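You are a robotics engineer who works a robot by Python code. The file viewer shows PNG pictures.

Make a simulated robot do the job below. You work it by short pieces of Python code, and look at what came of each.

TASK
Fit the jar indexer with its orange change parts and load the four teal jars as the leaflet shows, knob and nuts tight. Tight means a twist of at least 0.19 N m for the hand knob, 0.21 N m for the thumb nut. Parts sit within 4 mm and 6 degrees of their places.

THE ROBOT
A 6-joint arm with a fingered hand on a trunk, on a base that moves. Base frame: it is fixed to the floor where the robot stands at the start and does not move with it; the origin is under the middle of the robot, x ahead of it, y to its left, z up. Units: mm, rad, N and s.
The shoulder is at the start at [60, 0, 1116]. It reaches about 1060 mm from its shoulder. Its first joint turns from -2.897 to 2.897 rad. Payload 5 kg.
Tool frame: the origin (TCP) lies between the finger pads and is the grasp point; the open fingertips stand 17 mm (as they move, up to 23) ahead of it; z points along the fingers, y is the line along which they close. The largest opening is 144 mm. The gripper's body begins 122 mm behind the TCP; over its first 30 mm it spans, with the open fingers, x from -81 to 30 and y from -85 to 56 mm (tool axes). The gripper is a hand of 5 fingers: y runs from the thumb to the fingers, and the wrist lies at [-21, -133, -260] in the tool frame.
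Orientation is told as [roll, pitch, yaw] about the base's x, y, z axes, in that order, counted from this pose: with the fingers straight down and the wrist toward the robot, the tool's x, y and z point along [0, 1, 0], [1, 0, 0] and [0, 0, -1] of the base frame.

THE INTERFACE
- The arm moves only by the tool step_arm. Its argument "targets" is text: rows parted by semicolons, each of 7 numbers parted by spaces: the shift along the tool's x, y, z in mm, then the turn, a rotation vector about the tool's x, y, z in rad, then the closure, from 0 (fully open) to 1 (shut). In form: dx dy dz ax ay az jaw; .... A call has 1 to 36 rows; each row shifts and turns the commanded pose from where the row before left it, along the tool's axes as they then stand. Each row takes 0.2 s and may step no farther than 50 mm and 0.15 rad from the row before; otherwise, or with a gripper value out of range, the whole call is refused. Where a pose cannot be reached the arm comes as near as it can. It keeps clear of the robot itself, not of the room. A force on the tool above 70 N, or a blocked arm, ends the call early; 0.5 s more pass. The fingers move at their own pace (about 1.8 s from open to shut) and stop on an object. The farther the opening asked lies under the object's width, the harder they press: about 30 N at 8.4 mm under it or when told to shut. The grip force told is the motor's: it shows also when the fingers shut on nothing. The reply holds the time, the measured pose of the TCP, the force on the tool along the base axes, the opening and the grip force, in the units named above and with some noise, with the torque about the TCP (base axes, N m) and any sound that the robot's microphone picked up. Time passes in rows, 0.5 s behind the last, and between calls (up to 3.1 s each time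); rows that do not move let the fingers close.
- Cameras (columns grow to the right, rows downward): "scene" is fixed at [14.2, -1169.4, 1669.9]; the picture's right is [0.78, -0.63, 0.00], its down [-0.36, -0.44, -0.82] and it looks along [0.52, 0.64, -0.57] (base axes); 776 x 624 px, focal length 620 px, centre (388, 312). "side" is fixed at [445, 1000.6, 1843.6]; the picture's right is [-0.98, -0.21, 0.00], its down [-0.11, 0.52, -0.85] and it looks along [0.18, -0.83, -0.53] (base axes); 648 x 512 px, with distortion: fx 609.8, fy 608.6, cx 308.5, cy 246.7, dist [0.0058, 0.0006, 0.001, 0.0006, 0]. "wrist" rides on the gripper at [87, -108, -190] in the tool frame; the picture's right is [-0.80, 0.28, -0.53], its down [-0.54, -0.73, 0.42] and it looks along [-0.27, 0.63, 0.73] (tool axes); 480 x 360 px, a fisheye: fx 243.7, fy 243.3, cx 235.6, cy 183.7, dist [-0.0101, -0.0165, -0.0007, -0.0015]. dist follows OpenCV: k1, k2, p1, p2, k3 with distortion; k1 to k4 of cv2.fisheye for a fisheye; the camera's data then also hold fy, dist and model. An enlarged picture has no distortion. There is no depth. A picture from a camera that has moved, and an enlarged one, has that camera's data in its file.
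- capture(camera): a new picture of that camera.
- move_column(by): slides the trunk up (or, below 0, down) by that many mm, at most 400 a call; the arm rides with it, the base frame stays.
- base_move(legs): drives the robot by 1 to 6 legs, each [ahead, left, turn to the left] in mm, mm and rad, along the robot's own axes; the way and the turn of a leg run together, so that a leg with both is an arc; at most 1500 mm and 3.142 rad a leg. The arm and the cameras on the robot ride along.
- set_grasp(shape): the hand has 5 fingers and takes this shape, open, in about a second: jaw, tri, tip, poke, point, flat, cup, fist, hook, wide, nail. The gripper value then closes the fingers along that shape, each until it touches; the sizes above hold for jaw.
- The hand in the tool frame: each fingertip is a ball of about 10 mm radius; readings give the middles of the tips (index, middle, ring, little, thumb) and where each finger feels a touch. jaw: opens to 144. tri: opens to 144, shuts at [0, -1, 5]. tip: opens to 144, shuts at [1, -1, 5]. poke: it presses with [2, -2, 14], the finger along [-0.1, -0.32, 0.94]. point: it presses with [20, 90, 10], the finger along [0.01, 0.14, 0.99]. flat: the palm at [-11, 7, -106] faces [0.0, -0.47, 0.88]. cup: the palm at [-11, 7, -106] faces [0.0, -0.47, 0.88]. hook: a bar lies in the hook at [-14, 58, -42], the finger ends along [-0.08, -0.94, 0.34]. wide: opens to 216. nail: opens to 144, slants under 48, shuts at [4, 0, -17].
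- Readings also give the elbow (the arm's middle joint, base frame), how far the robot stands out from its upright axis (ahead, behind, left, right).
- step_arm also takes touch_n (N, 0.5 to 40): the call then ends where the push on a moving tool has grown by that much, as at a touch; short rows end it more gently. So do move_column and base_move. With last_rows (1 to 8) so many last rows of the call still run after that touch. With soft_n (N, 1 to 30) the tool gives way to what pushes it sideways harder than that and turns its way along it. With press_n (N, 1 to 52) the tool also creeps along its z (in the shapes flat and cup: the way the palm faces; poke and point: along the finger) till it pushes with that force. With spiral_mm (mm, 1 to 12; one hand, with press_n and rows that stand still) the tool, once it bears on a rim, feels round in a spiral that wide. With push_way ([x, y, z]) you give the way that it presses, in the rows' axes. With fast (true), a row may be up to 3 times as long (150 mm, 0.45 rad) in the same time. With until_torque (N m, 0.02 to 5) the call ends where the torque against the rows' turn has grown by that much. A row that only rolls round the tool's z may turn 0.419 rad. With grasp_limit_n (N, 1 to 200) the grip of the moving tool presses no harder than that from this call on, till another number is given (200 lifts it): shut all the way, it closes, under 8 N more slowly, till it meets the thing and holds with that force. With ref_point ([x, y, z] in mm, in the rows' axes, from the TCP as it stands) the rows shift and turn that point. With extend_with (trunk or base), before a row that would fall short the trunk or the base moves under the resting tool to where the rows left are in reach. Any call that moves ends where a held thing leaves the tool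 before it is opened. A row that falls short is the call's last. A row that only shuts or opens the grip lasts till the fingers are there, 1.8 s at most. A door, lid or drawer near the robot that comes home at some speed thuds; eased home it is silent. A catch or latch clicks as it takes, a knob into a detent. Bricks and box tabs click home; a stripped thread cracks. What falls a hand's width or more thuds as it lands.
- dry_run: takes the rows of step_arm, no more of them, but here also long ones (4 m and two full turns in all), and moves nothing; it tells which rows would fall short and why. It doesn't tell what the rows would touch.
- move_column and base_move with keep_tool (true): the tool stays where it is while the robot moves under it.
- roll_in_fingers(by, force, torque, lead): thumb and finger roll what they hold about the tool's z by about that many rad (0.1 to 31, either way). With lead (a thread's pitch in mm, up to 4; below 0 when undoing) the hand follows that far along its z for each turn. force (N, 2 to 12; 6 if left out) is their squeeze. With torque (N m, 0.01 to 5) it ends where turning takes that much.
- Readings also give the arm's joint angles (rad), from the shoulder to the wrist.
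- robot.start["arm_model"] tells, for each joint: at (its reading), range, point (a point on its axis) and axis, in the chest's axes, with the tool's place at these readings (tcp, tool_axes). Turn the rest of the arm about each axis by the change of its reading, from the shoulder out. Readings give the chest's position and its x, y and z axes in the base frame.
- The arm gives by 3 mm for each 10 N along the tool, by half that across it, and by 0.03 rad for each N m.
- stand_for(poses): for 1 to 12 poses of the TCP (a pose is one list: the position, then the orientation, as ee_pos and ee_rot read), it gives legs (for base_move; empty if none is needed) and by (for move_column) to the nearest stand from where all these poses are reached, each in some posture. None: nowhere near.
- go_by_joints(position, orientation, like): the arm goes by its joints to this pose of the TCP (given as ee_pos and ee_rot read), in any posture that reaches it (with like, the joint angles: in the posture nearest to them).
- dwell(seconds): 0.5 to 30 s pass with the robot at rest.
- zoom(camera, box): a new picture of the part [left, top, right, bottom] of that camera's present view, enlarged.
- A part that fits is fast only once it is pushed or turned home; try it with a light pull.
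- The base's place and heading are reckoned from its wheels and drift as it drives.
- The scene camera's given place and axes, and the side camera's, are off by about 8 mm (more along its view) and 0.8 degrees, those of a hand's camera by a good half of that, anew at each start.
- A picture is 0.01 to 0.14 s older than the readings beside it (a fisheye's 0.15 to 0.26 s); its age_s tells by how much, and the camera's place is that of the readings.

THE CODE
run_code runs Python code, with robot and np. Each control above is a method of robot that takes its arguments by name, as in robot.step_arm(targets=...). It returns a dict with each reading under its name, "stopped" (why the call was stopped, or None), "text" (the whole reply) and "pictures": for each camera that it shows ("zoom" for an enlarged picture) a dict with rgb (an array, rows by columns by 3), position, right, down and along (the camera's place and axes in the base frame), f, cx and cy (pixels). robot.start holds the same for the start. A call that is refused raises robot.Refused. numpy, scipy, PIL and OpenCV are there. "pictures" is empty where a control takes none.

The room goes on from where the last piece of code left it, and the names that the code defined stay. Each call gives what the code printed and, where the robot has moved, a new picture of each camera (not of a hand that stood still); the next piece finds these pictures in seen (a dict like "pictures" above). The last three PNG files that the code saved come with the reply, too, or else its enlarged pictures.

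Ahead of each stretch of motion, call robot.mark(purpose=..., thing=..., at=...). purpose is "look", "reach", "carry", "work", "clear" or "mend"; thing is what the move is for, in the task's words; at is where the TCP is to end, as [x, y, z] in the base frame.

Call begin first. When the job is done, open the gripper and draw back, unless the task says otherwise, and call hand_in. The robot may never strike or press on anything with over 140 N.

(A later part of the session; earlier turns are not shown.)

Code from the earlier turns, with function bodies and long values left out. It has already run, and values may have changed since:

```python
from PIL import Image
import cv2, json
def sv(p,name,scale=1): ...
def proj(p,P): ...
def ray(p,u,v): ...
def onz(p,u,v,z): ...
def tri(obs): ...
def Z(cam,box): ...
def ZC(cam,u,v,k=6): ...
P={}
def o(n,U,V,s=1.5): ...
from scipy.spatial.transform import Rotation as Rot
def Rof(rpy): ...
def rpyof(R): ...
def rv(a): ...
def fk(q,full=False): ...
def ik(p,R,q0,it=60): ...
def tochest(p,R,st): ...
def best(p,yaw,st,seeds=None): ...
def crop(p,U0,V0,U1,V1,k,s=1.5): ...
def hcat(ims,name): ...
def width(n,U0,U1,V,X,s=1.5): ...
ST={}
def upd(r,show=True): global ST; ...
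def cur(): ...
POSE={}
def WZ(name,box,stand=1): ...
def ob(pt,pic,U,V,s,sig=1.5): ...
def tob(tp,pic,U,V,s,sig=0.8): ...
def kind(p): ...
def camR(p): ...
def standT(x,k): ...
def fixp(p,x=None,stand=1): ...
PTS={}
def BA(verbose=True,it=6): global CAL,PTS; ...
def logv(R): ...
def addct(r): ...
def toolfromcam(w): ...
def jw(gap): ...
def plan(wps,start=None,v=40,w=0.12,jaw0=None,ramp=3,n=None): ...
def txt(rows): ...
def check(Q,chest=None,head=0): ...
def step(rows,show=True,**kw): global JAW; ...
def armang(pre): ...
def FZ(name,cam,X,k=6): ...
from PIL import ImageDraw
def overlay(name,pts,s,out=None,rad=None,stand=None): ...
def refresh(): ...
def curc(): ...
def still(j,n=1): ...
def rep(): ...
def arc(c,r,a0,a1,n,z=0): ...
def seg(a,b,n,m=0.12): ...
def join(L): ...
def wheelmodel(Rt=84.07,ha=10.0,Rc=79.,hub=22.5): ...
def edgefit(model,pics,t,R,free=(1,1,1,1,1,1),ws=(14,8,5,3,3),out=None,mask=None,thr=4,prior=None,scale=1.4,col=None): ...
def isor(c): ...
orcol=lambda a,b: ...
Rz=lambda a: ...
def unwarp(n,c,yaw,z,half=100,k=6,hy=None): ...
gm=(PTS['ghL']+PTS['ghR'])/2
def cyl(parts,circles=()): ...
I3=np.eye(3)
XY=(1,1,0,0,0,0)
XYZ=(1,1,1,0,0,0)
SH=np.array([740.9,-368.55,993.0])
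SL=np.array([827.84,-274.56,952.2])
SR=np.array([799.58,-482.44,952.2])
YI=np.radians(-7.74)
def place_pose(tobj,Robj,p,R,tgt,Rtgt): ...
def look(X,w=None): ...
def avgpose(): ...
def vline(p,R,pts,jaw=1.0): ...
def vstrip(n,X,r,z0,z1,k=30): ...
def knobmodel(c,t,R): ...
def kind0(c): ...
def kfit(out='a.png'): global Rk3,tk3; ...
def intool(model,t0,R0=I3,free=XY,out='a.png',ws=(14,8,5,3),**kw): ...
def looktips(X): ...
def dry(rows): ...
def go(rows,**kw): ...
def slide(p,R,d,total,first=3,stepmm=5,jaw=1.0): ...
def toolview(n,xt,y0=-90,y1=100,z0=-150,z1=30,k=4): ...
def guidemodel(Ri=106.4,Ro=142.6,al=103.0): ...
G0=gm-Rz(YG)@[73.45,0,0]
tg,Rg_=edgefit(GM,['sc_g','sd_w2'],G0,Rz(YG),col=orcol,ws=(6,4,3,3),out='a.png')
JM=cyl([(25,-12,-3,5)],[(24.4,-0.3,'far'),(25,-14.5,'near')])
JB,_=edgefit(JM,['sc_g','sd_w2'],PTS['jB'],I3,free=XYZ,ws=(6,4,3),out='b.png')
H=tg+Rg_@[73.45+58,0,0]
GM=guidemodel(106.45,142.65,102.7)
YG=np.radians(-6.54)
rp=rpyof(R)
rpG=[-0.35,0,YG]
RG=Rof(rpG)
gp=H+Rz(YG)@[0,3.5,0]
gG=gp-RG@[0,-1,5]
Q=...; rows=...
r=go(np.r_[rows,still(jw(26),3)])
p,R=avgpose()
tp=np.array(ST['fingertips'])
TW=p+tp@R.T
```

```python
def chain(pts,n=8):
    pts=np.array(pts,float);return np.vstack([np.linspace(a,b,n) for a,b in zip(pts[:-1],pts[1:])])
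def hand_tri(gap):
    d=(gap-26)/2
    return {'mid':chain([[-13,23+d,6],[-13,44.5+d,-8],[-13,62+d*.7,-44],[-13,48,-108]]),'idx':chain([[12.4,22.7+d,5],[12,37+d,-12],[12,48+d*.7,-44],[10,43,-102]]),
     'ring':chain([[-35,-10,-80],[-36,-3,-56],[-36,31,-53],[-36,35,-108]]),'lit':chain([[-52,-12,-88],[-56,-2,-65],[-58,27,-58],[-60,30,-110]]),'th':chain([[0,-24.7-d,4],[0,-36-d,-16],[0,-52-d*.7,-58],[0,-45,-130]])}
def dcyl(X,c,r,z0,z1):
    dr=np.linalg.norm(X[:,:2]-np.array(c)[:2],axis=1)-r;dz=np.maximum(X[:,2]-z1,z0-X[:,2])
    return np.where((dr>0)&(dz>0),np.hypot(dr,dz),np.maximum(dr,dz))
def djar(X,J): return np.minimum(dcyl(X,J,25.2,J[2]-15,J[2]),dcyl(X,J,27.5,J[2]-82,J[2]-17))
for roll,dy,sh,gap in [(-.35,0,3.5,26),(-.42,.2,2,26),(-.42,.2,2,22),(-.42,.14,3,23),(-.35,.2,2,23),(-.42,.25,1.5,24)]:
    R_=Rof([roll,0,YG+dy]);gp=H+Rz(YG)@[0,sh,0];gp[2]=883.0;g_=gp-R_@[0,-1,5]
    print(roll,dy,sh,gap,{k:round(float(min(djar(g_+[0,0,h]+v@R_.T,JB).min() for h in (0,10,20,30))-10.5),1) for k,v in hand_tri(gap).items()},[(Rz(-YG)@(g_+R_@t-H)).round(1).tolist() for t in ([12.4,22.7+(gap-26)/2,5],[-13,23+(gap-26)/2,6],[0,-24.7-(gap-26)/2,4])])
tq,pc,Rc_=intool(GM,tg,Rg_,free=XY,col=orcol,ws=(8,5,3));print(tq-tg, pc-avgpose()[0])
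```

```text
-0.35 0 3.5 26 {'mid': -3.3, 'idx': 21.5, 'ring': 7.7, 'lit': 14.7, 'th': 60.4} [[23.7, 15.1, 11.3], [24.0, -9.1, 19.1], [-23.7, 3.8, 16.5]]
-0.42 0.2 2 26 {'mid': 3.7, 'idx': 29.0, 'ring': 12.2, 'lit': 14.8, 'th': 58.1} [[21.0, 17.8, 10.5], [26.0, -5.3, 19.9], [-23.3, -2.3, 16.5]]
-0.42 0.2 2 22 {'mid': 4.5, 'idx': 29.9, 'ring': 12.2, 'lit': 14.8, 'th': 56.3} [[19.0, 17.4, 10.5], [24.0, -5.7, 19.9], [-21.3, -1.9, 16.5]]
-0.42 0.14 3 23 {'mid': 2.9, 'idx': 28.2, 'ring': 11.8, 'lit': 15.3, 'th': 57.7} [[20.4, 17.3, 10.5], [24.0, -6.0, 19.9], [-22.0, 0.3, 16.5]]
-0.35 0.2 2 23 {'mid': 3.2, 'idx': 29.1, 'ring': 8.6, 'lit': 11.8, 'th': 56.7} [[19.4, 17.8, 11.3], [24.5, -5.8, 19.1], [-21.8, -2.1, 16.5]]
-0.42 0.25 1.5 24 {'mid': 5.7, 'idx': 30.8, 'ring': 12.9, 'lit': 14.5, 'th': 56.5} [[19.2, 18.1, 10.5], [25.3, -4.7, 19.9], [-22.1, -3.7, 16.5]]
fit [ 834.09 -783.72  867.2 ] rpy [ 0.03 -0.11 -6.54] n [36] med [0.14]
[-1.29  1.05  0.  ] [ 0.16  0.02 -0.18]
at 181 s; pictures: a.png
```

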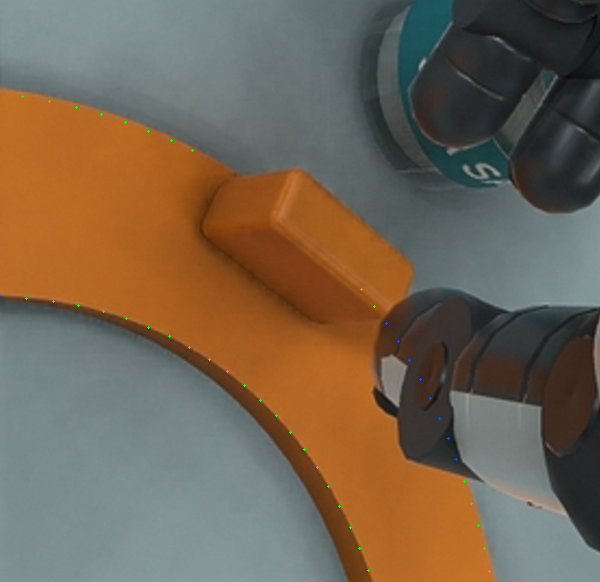

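```python
rpG=[-0.42,0,YG+0.2];RG=Rof(rpG)
gp=H+Rz(YG)@[-0.3,2.0,0];gp[2]=883.8;gG=gp-RG@[0,-1,5];print(gG)
rows,Q=plan([(gG+[-1.5,1,32],[-0.41,0,YG+0.17],jw(26)),(gG+[0,0,20],rpG,jw(25)),(gG,rpG,jw(25))],start=avgpose(),v=7,w=0.06,ramp=1)
check(Q)
r=go(np.r_[rows,still(jw(25),1)],touch_n=4)
if not r['stopped']:
    r=go(still(1.0,3),grasp_limit_n=30)
p,R=avgpose()
FZ('t1','scene',tg+[50,0,0],4);FZ('t2','side',tg+[50,0,0],5);WZ('t3',[150,130,320,300])
FZ('hs','scene',p+[25,-10,15]);sv(P['hs'],'b.png',1.3);sv(P['t3'],'c.png',2)
tg1,Rg1=edgefit(GM,['t1','t2'],tg,Rg_,col=orcol,ws=(30,20,12,8,5,3,3),out='a.png')
```

```text
[ 966.72 -795.6   888.37]
n 8 max err 0.0 min sv 77.0 max dq 0.08 q [ 0.42  0.44  0.    1.41 -0.15  0.62 -0.81]
time_s: 184.1
ee_pos: [966.0, -795.8, 889.0]
ee_rot: [-0.419, 0.001, 0.09]
ft_force: [0.5, 0.0, -0.6]
wrist_torque: [-0.02, 0.0, 0.01]
finger_gap: 26.1
gripper_force: 0.0
shape: tri
fingertips: [[12.6, 22.8, 5.3], [-13.0, 23.1, 6.2], [-35.2, -9.9, -79.5], [-51.6, -12.4, -88.4], [-0.5, -24.1, 3.6]]
joint angles: [0.417, 0.442, 0.0, 1.405, -0.145, 0.628, -0.82]
joints allow a turn about the tool's z of: [0.0, -1.047]
chest position: [224.2, -481.8, 906.9]
time_s: 185.6
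ee_pos: [967.1, -795.6, 886.8]
ee_rot: [-0.419, 0.001, 0.09]
ft_force: [0.2, -0.6, -0.1]
mean force: [0.06, 0.0, 0.02]
wrist_torque: [0.0, 0.04, -0.01]
finger_gap: 10.9
gripper_force: 30.1
shape: tri
fingertips: [[11.7, 15.8, 5.2], [-12.7, 12.1, 5.1], [-35.4, -9.5, -83.8], [-51.2, -10.3, -93.3], [-0.1, -16.0, 3.9]]
touch: [[13.0, 9.7, 5.0], [-11.8, 5.2, 3.7], -, -, [-2.0, -7.2, 3.8]]
joint angles: [0.417, 0.442, 0.0, 1.405, -0.145, 0.628, -0.819]
joints allow a turn about the tool's z of: [0.0, -1.047]
chest position: [224.2, -481.8, 906.9]
fit [ 835.75 -787.82  867.52] rpy [ 0.03 -0.01 -5.1 ] n [203, 195] med [0.13, 0.17]
at 186 s; pictures: scene, wrist, side, b.png, c.png, a.png
```

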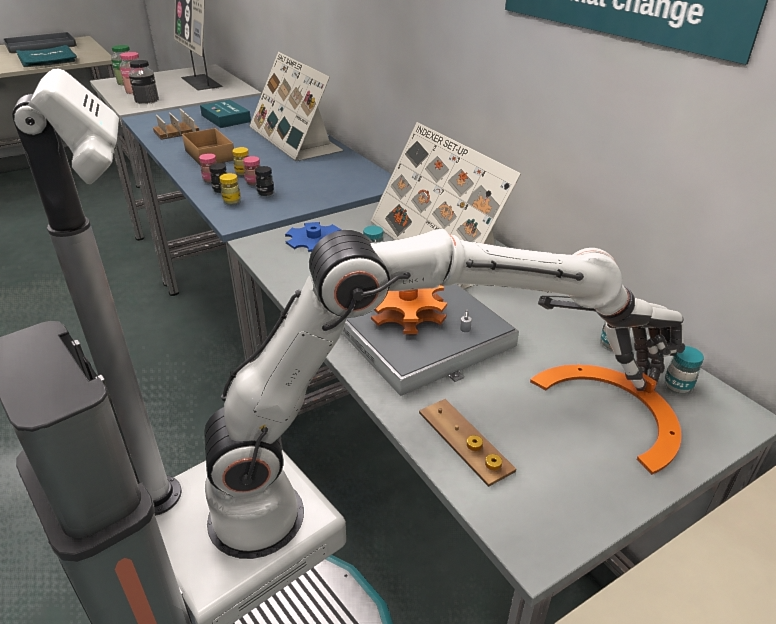

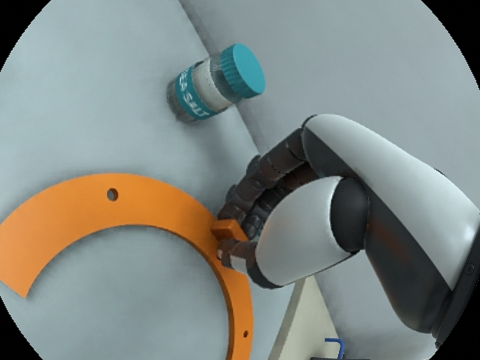

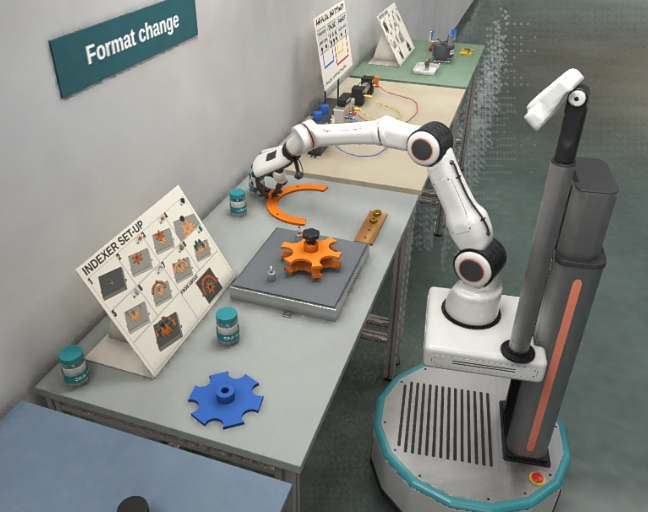

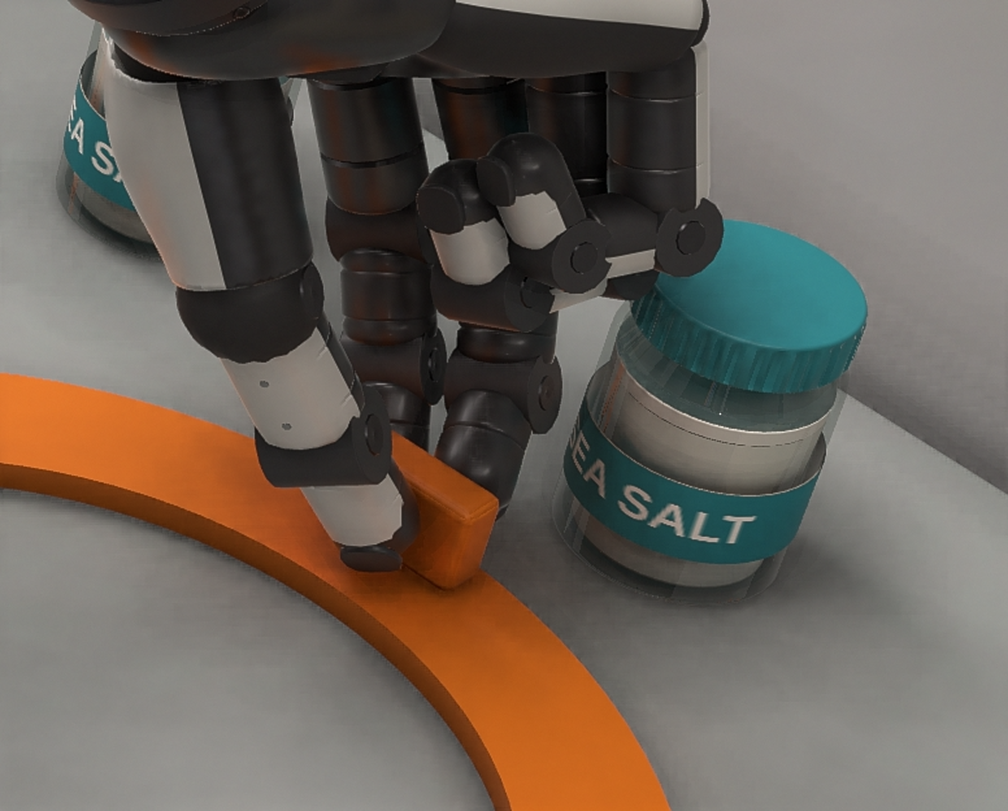

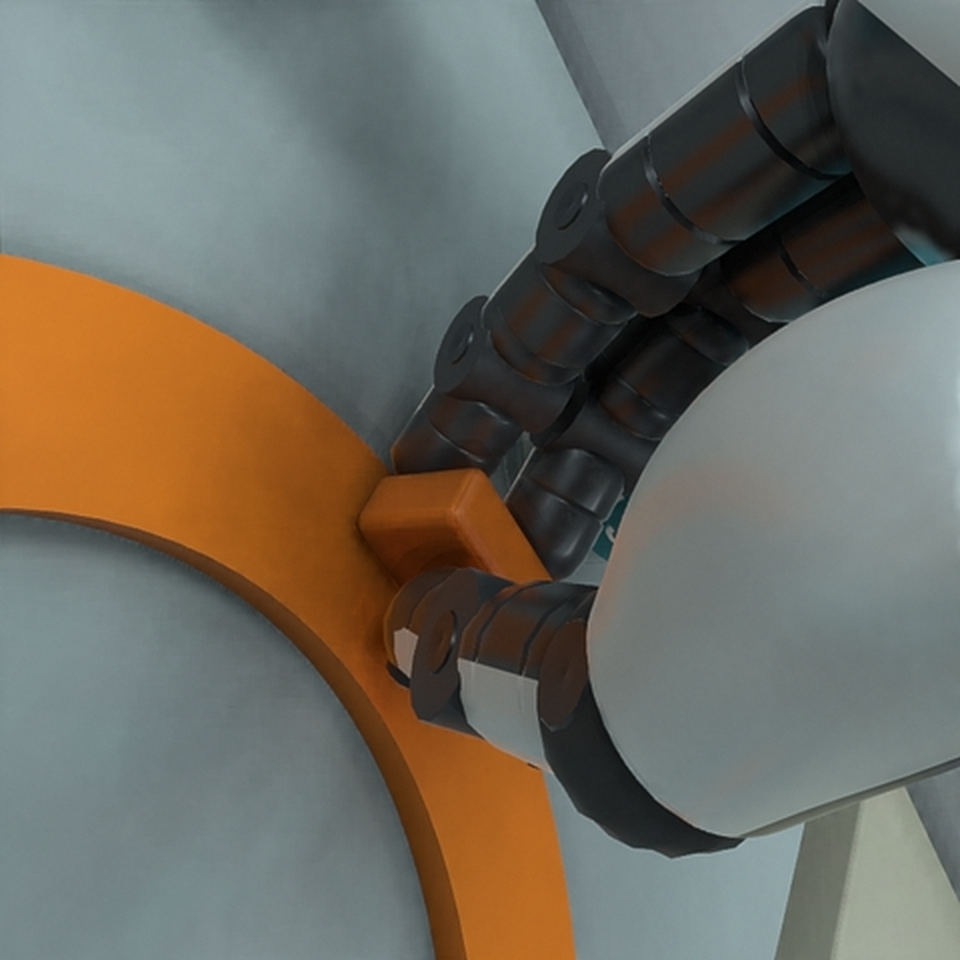

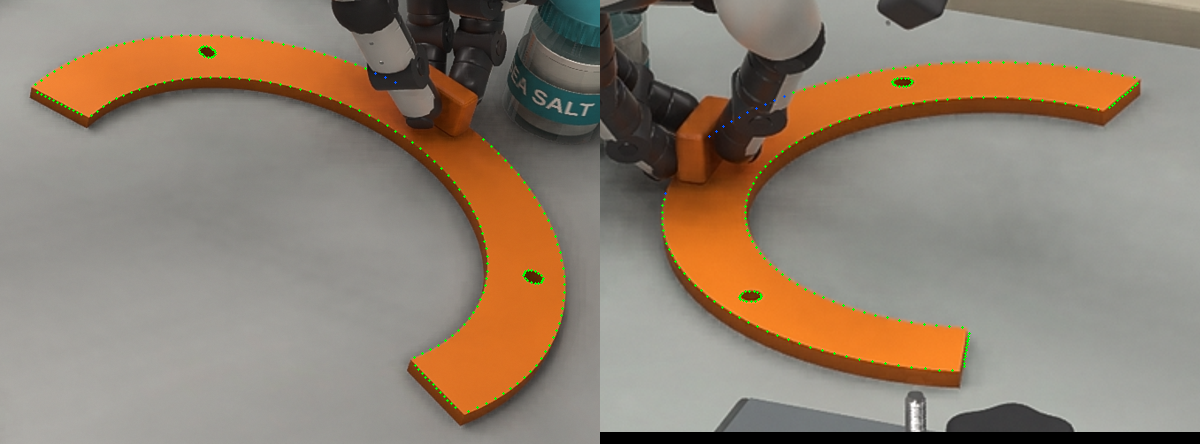

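```python
p0,R0=avgpose();rp=rpyof(R0);inT=R0.T@(tg1-p0);RinT=R0.T@Rg1
robot.mark(purpose='carry',thing='orange guide',at=[872,-382,961])
rows,Q=plan([(p0+[-2,1,25],rp,1),(p0+[-14,14,105],rp,1)],start=(p0,R0),v=18,ramp=4)
check(Q)
r=go(np.r_[rows,still(1,2)]);p,R=avgpose()
tp_,Rp_=p+R@inT,R@RinT;print(tp_,np.degrees(Rot.from_matrix(Rp_).as_euler('xyz')))
FZ('t1','scene',tp_+[50,0,0],3.5);FZ('t2','side',tp_+[50,0,0],4.5);WZ('t3',[150,130,320,300]);sv(P['t3'],'c.png',2)
tg2,Rg2=edgefit(GM,['t1','t2'],tp_,Rp_,col=orcol,ws=(30,20,12,8,5,3,3),out='a.png')
```

```text
n 9 max err 0.0 min sv 78.0 max dq 0.04 q [ 0.41  0.36  0.    1.26 -0.23  0.88 -0.87]
time_s: 187.9
ee_pos: [952.1, -781.2, 994.1]
ee_rot: [-0.419, -0.001, 0.09]
ft_force: [-1.1, 0.0, -1.5]
mean force: [-0.23, -0.03, -0.81]
wrist_torque: [0.02, -0.06, 0.01]
finger_gap: 9.7
gripper_force: 29.5
shape: tri
fingertips: [[11.7, 15.8, 5.2], [-12.7, 12.1, 5.1], [-35.2, -5.7, -93.7], [-51.2, -8.7, -99.7], [-0.1, -16.0, 3.9]]
touch: [[13.2, 9.3, 5.5], [-13.2, 4.7, 3.8], -, -, [-1.3, -7.0, 4.2]]
joint angles: [0.405, 0.358, 0.0, 1.267, -0.23, 0.887, -0.871]
joints allow a turn about the tool's z of: [2.094, -0.698]
chest position: [224.2, -481.8, 906.9]
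[ 820.59 -773.7   974.26] [ 0.08 -0.18 -5.1 ]
fit [ 821.53 -776.3   969.15] rpy [-0.24 -1.82 -4.09] n [196, 193] med [0.14, 0.19]
at 188 s; pictures: scene, wrist, side, c.png, a.png
```

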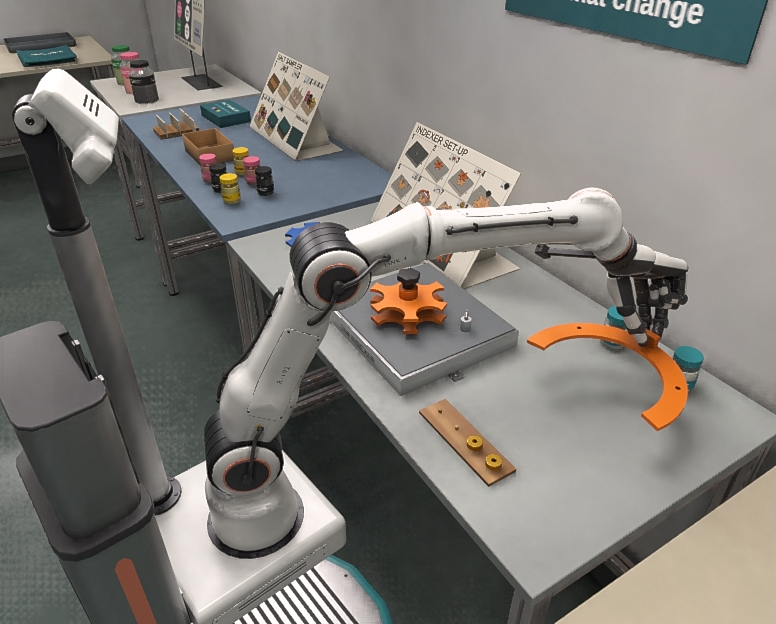

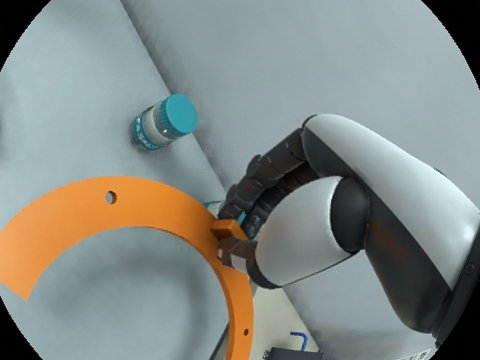

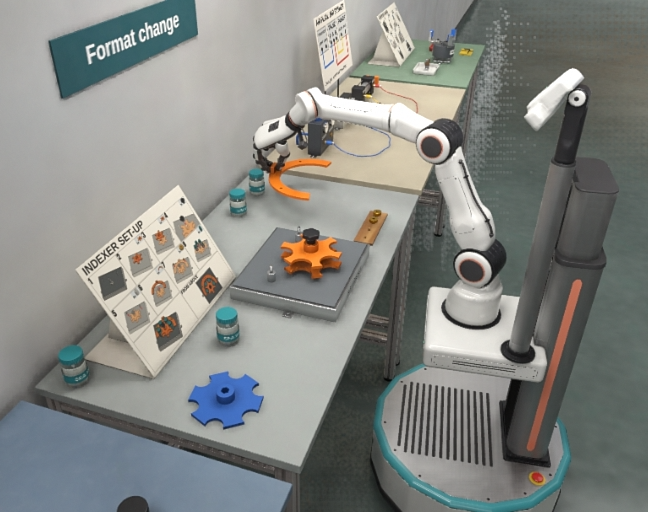

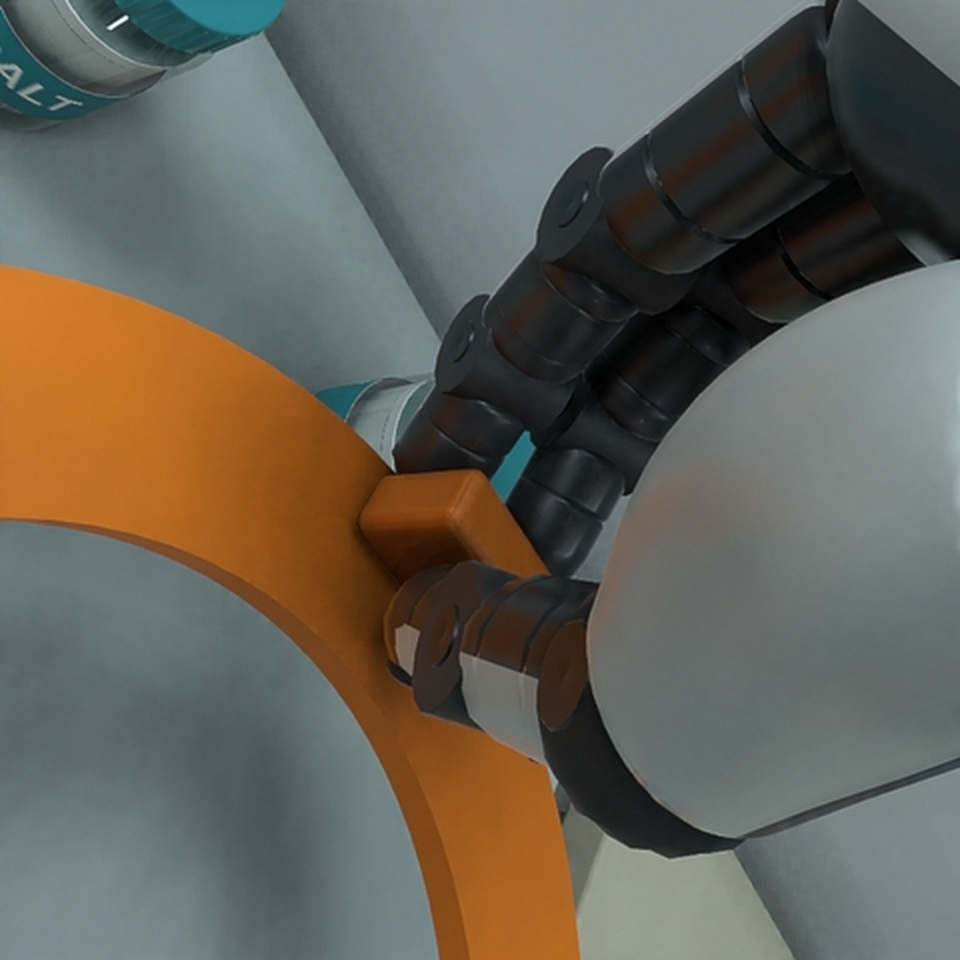

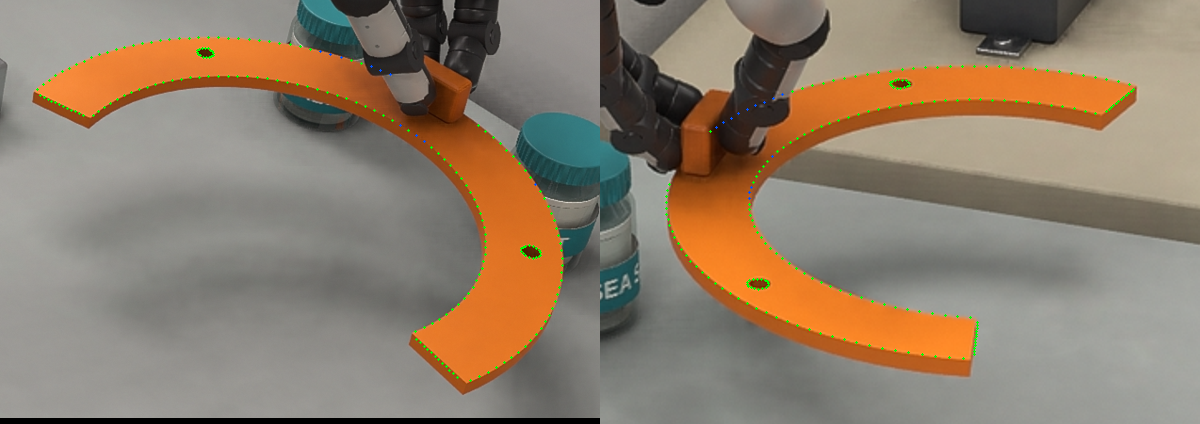

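```python
p,R=avgpose()
GC=np.array([SH[0],SH[1],0]);mid=(SL+SR)/2;GC[:2]=(mid-Rz(YI)@[73.45,0,0])[:2];print(GC)
def gpose(c,yaw=YI):
    a,b=place_pose(tg2,Rg2,p,R,np.array(c,float),Rz(yaw));return a,rpyof(b),1
rows,Q=plan([gpose([790,-640,1020],np.radians(-5.5)),gpose([760,-500,1037],np.radians(-7)),gpose([743,-385,1022]),gpose([GC[0],GC[1],990]),gpose([GC[0],GC[1],966.5])],start=(p,R),v=28,ramp=4)
check(Q);print(Q[-1])
r=go(np.r_[rows,still(1,2)]);p,R=avgpose()
def gfit(z,out='a.png',ws=(14,8,5,3,3)):
    FZ('t1','scene',[GC[0]+50,GC[1],z],4.2);FZ('t2','side',[GC[0]+50,GC[1],z],4.8);WZ('t3',[60,110,320,350])
    t_,R_=edgefit(GM,['t1','t2'],[GC[0],GC[1],z],Rz(YI),col=orcol,ws=ws,out=out)
    print('holes (underside)',t_+R_@[73.45,104.95,-8]-SL,t_+R_@[73.45,-104.95,-8]-SR);return t_,R_
tg3,Rg3=gfit(966.5);sv(P['t3'],'c.png',2)
```

```text
[ 740.93 -368.61    0.  ]
n 20 max err 0.0 min sv 90.0 max dq 0.07 q [-0.37  0.12  0.    1.58 -0.95  1.18  0.1 ]
[ 871.57 -381.9   987.62   -0.41    0.03    0.03    1.  ]
time_s: 193.0
ee_pos: [871.2, -381.8, 987.5]
ee_rot: [-0.412, 0.033, 0.026]
ft_force: [-0.1, -0.3, -1.7]
mean force: [0.12, 0.03, -1.55]
wrist_torque: [-0.01, -0.08, -0.01]
finger_gap: 9.6
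gripper_force: 30.2
shape: tri
fingertips: [[11.9, 15.1, 4.9], [-14.1, 12.3, 4.7], [-35.2, -5.7, -93.7], [-51.2, -8.7, -99.7], [-0.1, -16.0, 3.9]]
touch: [[12.7, 8.4, 4.6], [-13.0, 5.3, 4.6], -, -, [-1.6, -7.2, 4.5]]
joint angles: [-0.374, 0.12, 0.0, 1.58, -0.951, 1.19, 0.098]
joints allow a turn about the tool's z of: [1.571, -1.745]
chest position: [224.6, -479.1, 905.6]
fit [ 740.13 -372.28  966.97] rpy [ 0.06 -0.13 -5.63] n [193, 184] med [0.14, 0.14]
holes (underside) [-4.29 -0.48  7.04] [ 3.37 -1.48  6.82]
at 193 s; pictures: scene, wrist, side, a.png, c.png
```

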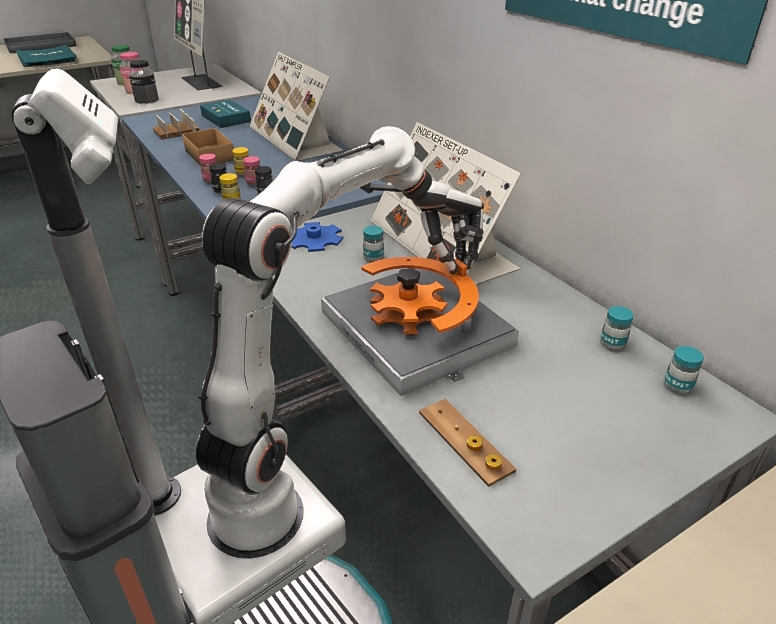

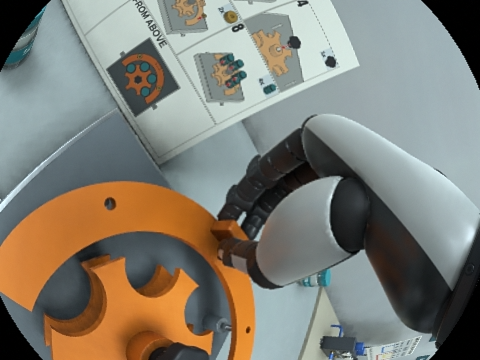

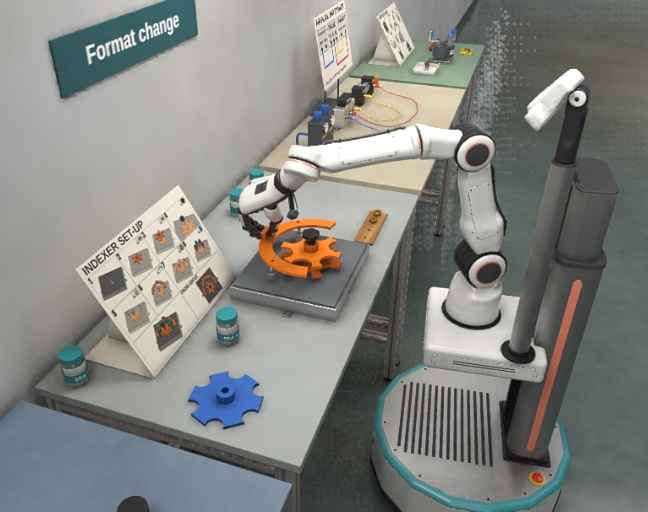

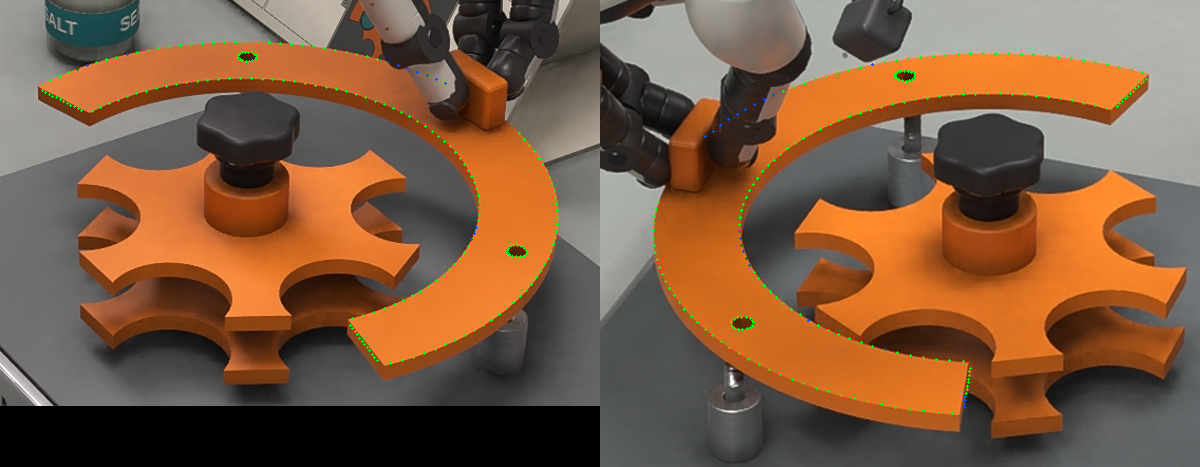

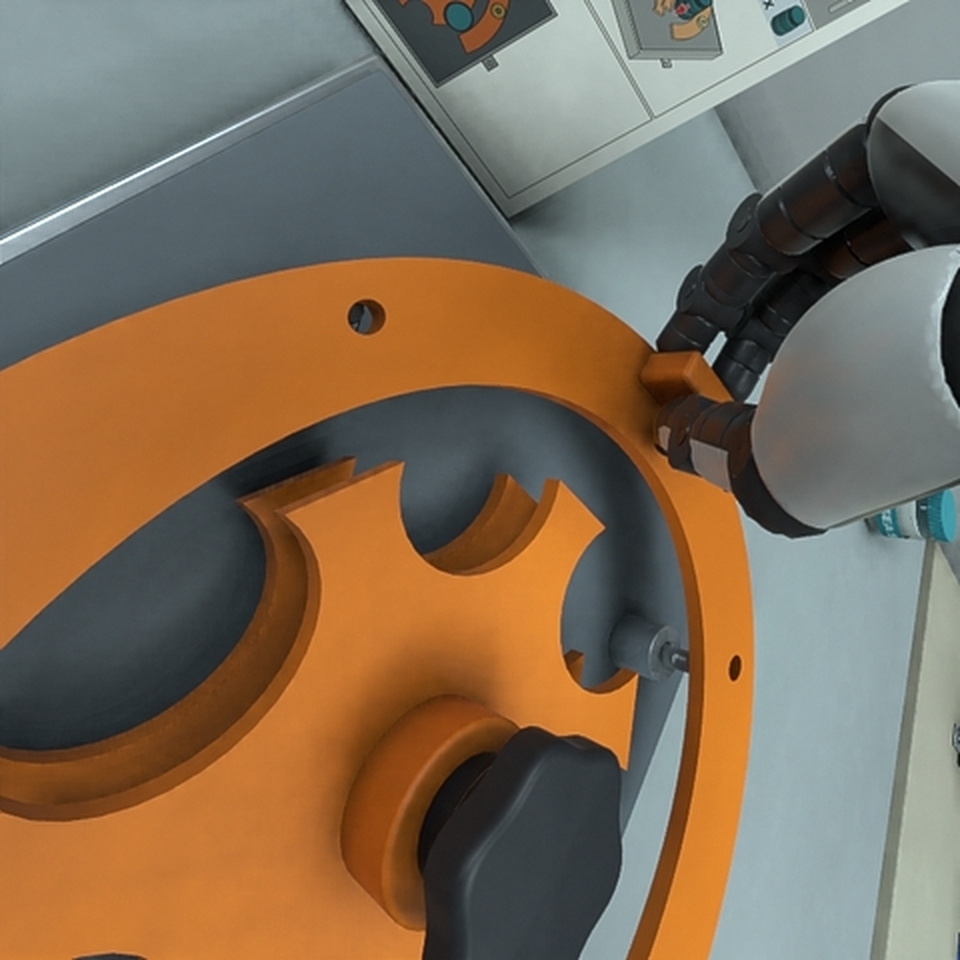

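```python
p1,R1=place_pose(tg3,Rg3,p,R,np.array([GC[0],GC[1],962.3]),Rz(YI-np.radians(0.2)))
Rm=rv(0.5*logv(R1@R.T))@R
r=go(np.r_[vline(p,R,[((p+p1)/2,Rm),(p1,R1)]),still(1,1)]);p,R=avgpose()
tg3,Rg3=gfit(962.3);sv(P['t3'],'c.png',2)
```

```text
time_s: 193.7
ee_pos: [872.8, -383.4, 982.5]
ee_rot: [-0.412, 0.029, -0.017]
ft_force: [0.4, -0.1, -1.5]
wrist_torque: [0.01, -0.02, -0.01]
finger_gap: 9.6
gripper_force: 30.4
shape: tri
fingertips: [[11.9, 15.1, 4.9], [-14.1, 12.3, 4.7], [-35.2, -5.7, -93.7], [-51.2, -8.7, -99.7], [-0.1, -16.0, 3.9]]
touch: [[13.3, 7.8, 5.2], [-13.3, 5.3, 4.7], -, -, [-1.2, -6.7, 3.8]]
joint angles: [-0.377, 0.134, 0.0, 1.576, -0.979, 1.21, 0.141]
joints allow a turn about the tool's z of: [1.571, -1.745]
chest position: [224.7, -479.1, 905.6]
fit [ 741.48 -369.34  961.18] rpy [ 0.11 -0.21 -7.77] n [185, 184] med [0.14, 0.15]
holes (underside) [ 0.64 -0.72  1.45] [ 0.52 -0.81  1.04]
at 194 s; pictures: scene, wrist, side, a.png, c.png
```

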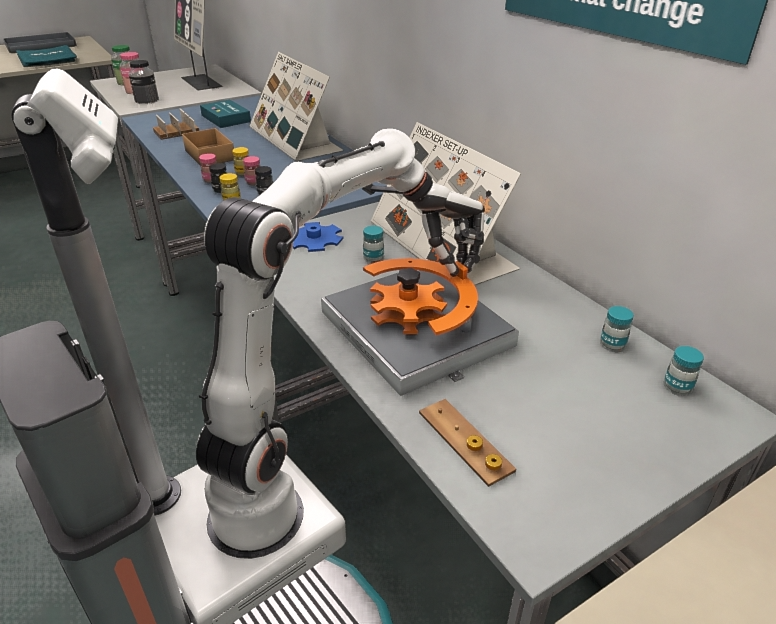

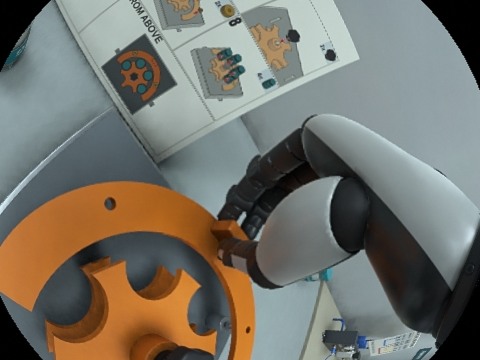

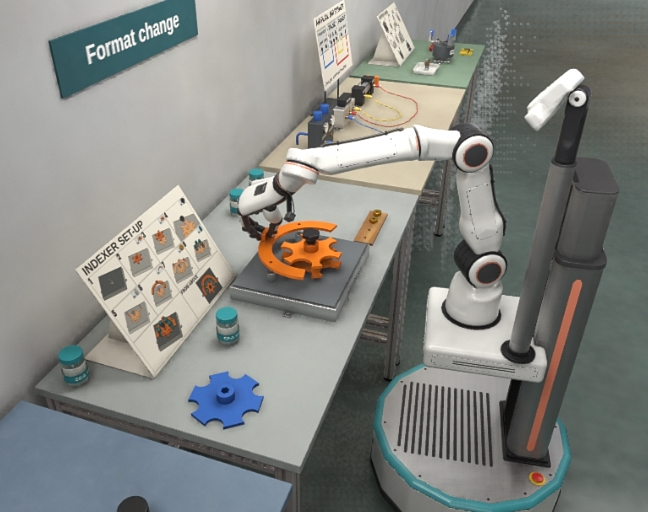

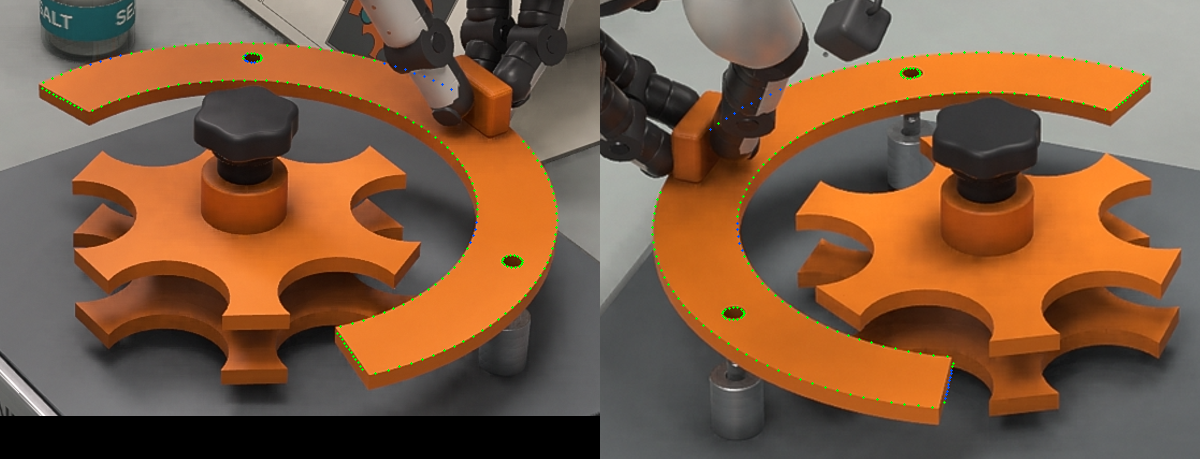

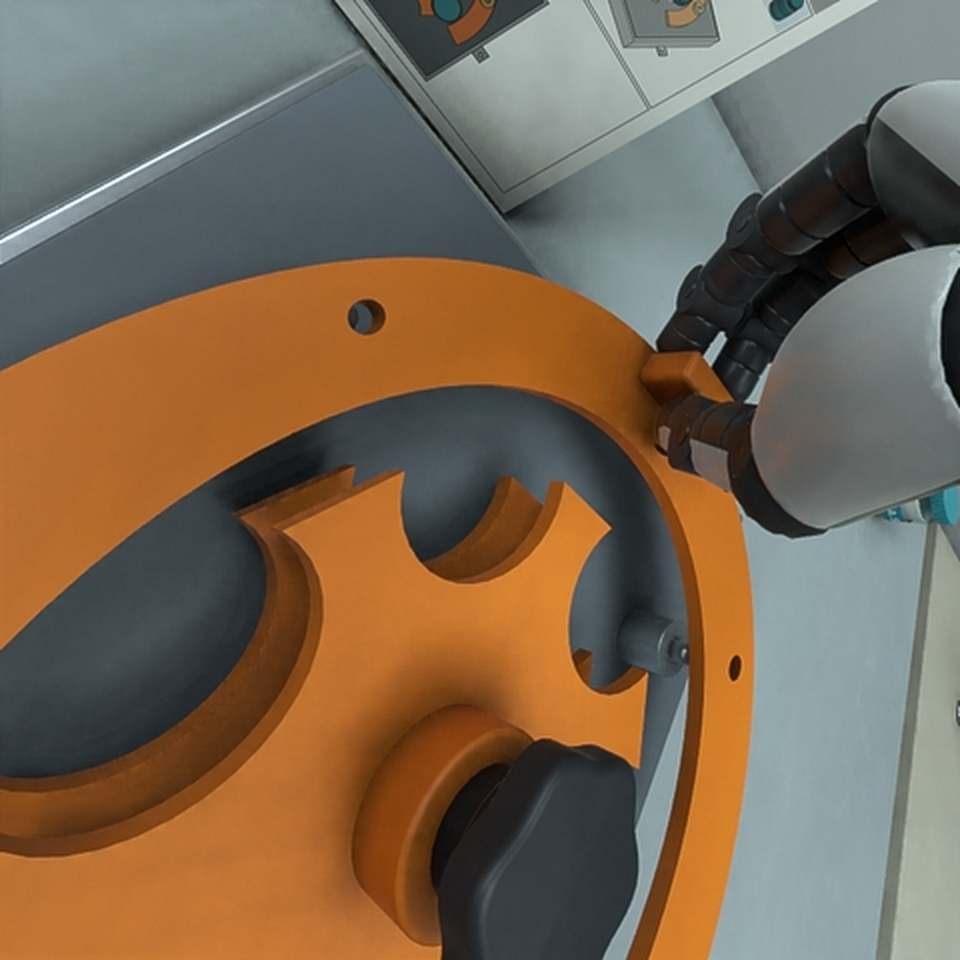

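```python
pts=[(p+[-0.55,0.7,-0.5],R)]+[(p+[-0.55,0.7,-z],R) for z in (1.5,3,5,8,12,16,19,21.5,23.3)]
r=go(vline(p,R,pts),touch_n=5);p,R=avgpose()
tg3,Rg3=gfit(p[2]-21.3);sv(P['t3'],'c.png',2)
```

```text
time_s: 196.1
ee_pos: [872.5, -382.3, 957.9]
ee_rot: [-0.414, 0.029, -0.015]
ft_force: [0.2, 0.1, -0.8]
wrist_torque: [-0.04, -0.08, -0.02]
finger_gap: 9.5
gripper_force: 30.1
shape: tri
fingertips: [[11.9, 15.1, 4.9], [-14.1, 12.3, 4.7], [-35.2, -5.7, -93.7], [-51.2, -8.7, -99.7], [-0.4, -15.0, 3.6]]
touch: [[13.3, 7.6, 4.9], [-12.5, 4.4, 5.2], -, -, [-2.3, -7.4, 4.2]]
joint angles: [-0.38, 0.14, 0.0, 1.627, -0.986, 1.157, 0.201]
joints allow a turn about the tool's z of: [1.571, -1.92]
chest position: [224.6, -479.1, 905.6]
fit [ 741.01 -369.2   938.89] rpy [ 0.06  0.27 -7.42] n [161, 167] med [0.16, 0.15]
holes (underside) [ -0.48  -0.04 -21.55] [  0.68  -0.3  -21.76]
at 196 s; pictures: scene, wrist, side, a.png, c.png
```

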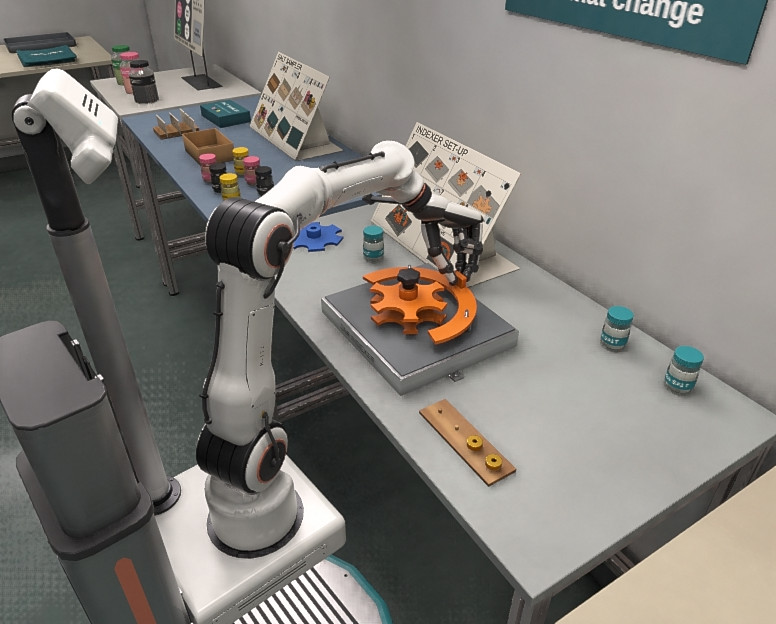

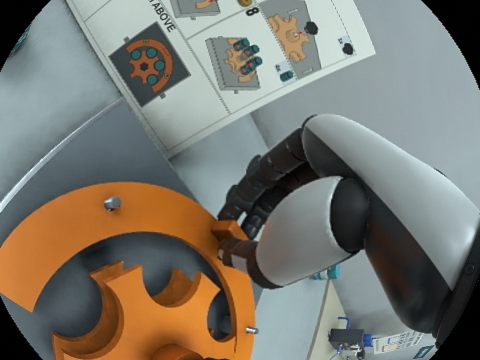

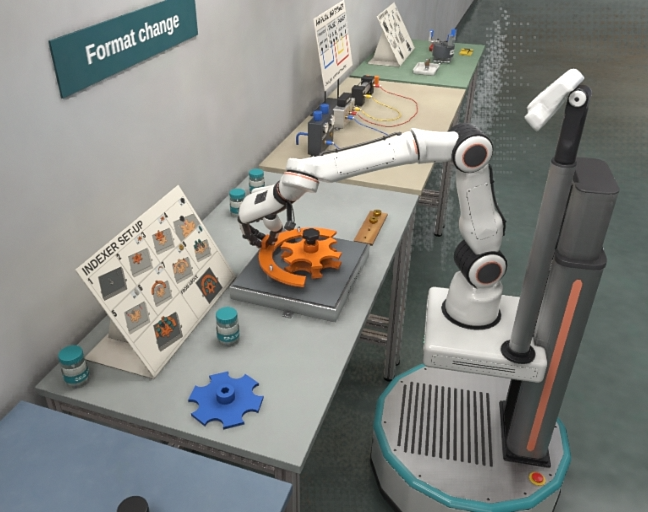

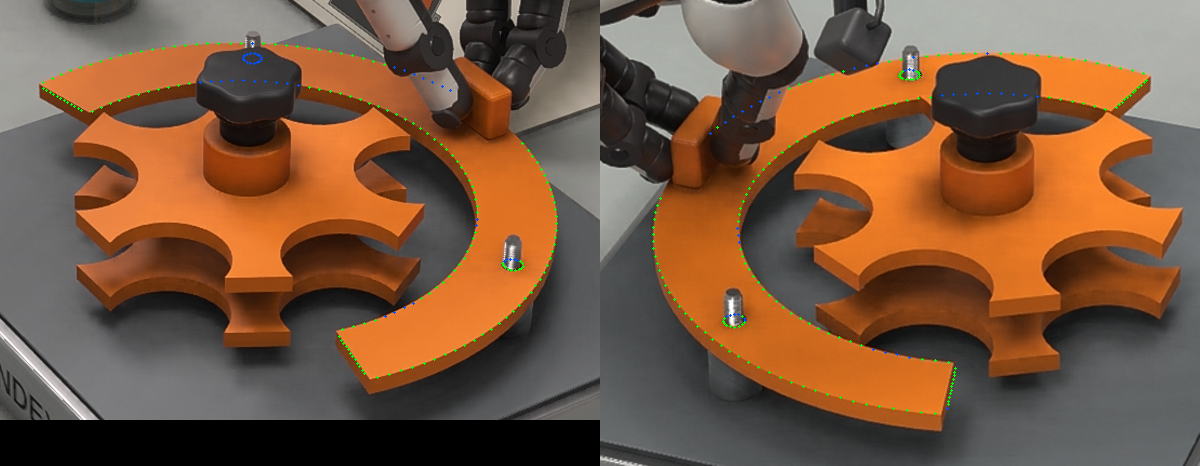

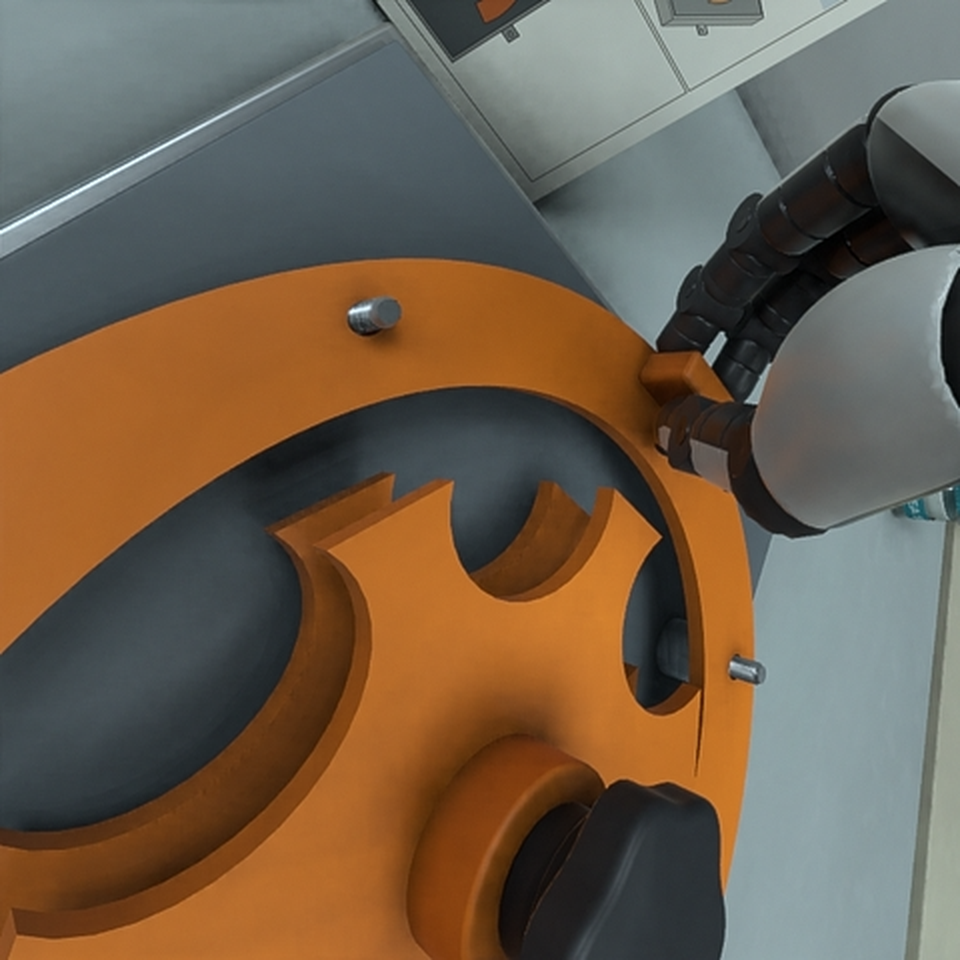

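```python
NM=cyl([(13.7,-8,-2,5)],[(13.5,0,'all'),(4.6,0,'all')])
N1,_=edgefit(NM,['sc_small','sd_small'],PTS['n1'],I3,free=XYZ,ws=(5,3,3))
N2,_=edgefit(NM,['sc_small','sd_small'],PTS['n2'],I3,free=XYZ,ws=(5,3,3),out='a.png')
FZ('t1','scene',N2);FZ('t2','side',N2)
def elev(n,X,k=16,half=22):
    c=fixp(P[n]);v=c['position']-X;v[2]=0;v/=np.linalg.norm(v);h=np.array([-v[1],v[0],0])
    a=np.arange(-half,half,1/k);zs=np.arange(12,-30,-1/k);A,Zz=np.meshgrid(a,zs);W=X+A.reshape(-1,1)*h+Zz.reshape(-1,1)*[0,0,1]
    u=proj(c,W).astype('f4')-.5
    im=Image.fromarray(cv2.remap(P[n]['rgb'],u[:,0].reshape(A.shape),u[:,1].reshape(A.shape),cv2.INTER_CUBIC)).point(lambda v:255*(v/255)**0.6);d=ImageDraw.Draw(im)
    for z in range(0,-26,-5): d.line([0,(12-z)*k,60,(12-z)*k],fill=(0,255,0));d.line([im.width-60,(12-z)*k,im.width,(12-z)*k],fill=(0,255,0));d.text((2,(12-z)*k+2),str(z),fill=(255,0,0))
    return im
hcat([elev('t1',N2.copy()),elev('t2',N2.copy())],'b.png')
hcat([unwarp('sc_small',N1,0,N1[2],half=20,k=15),unwarp('sc_small',N2,0,N2[2],half=20,k=15)],'c.png')
```

```text
fit [ 605.14 -698.08  881.94] rpy [0. 0. 0.] n [106, 106] med [0.28, 0.28]
fit [ 598.42 -747.84  881.96] rpy [0. 0. 0.] n [106, 106] med [0.21, 0.28]
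at 196 s; pictures: a.png, b.png, c.png
```

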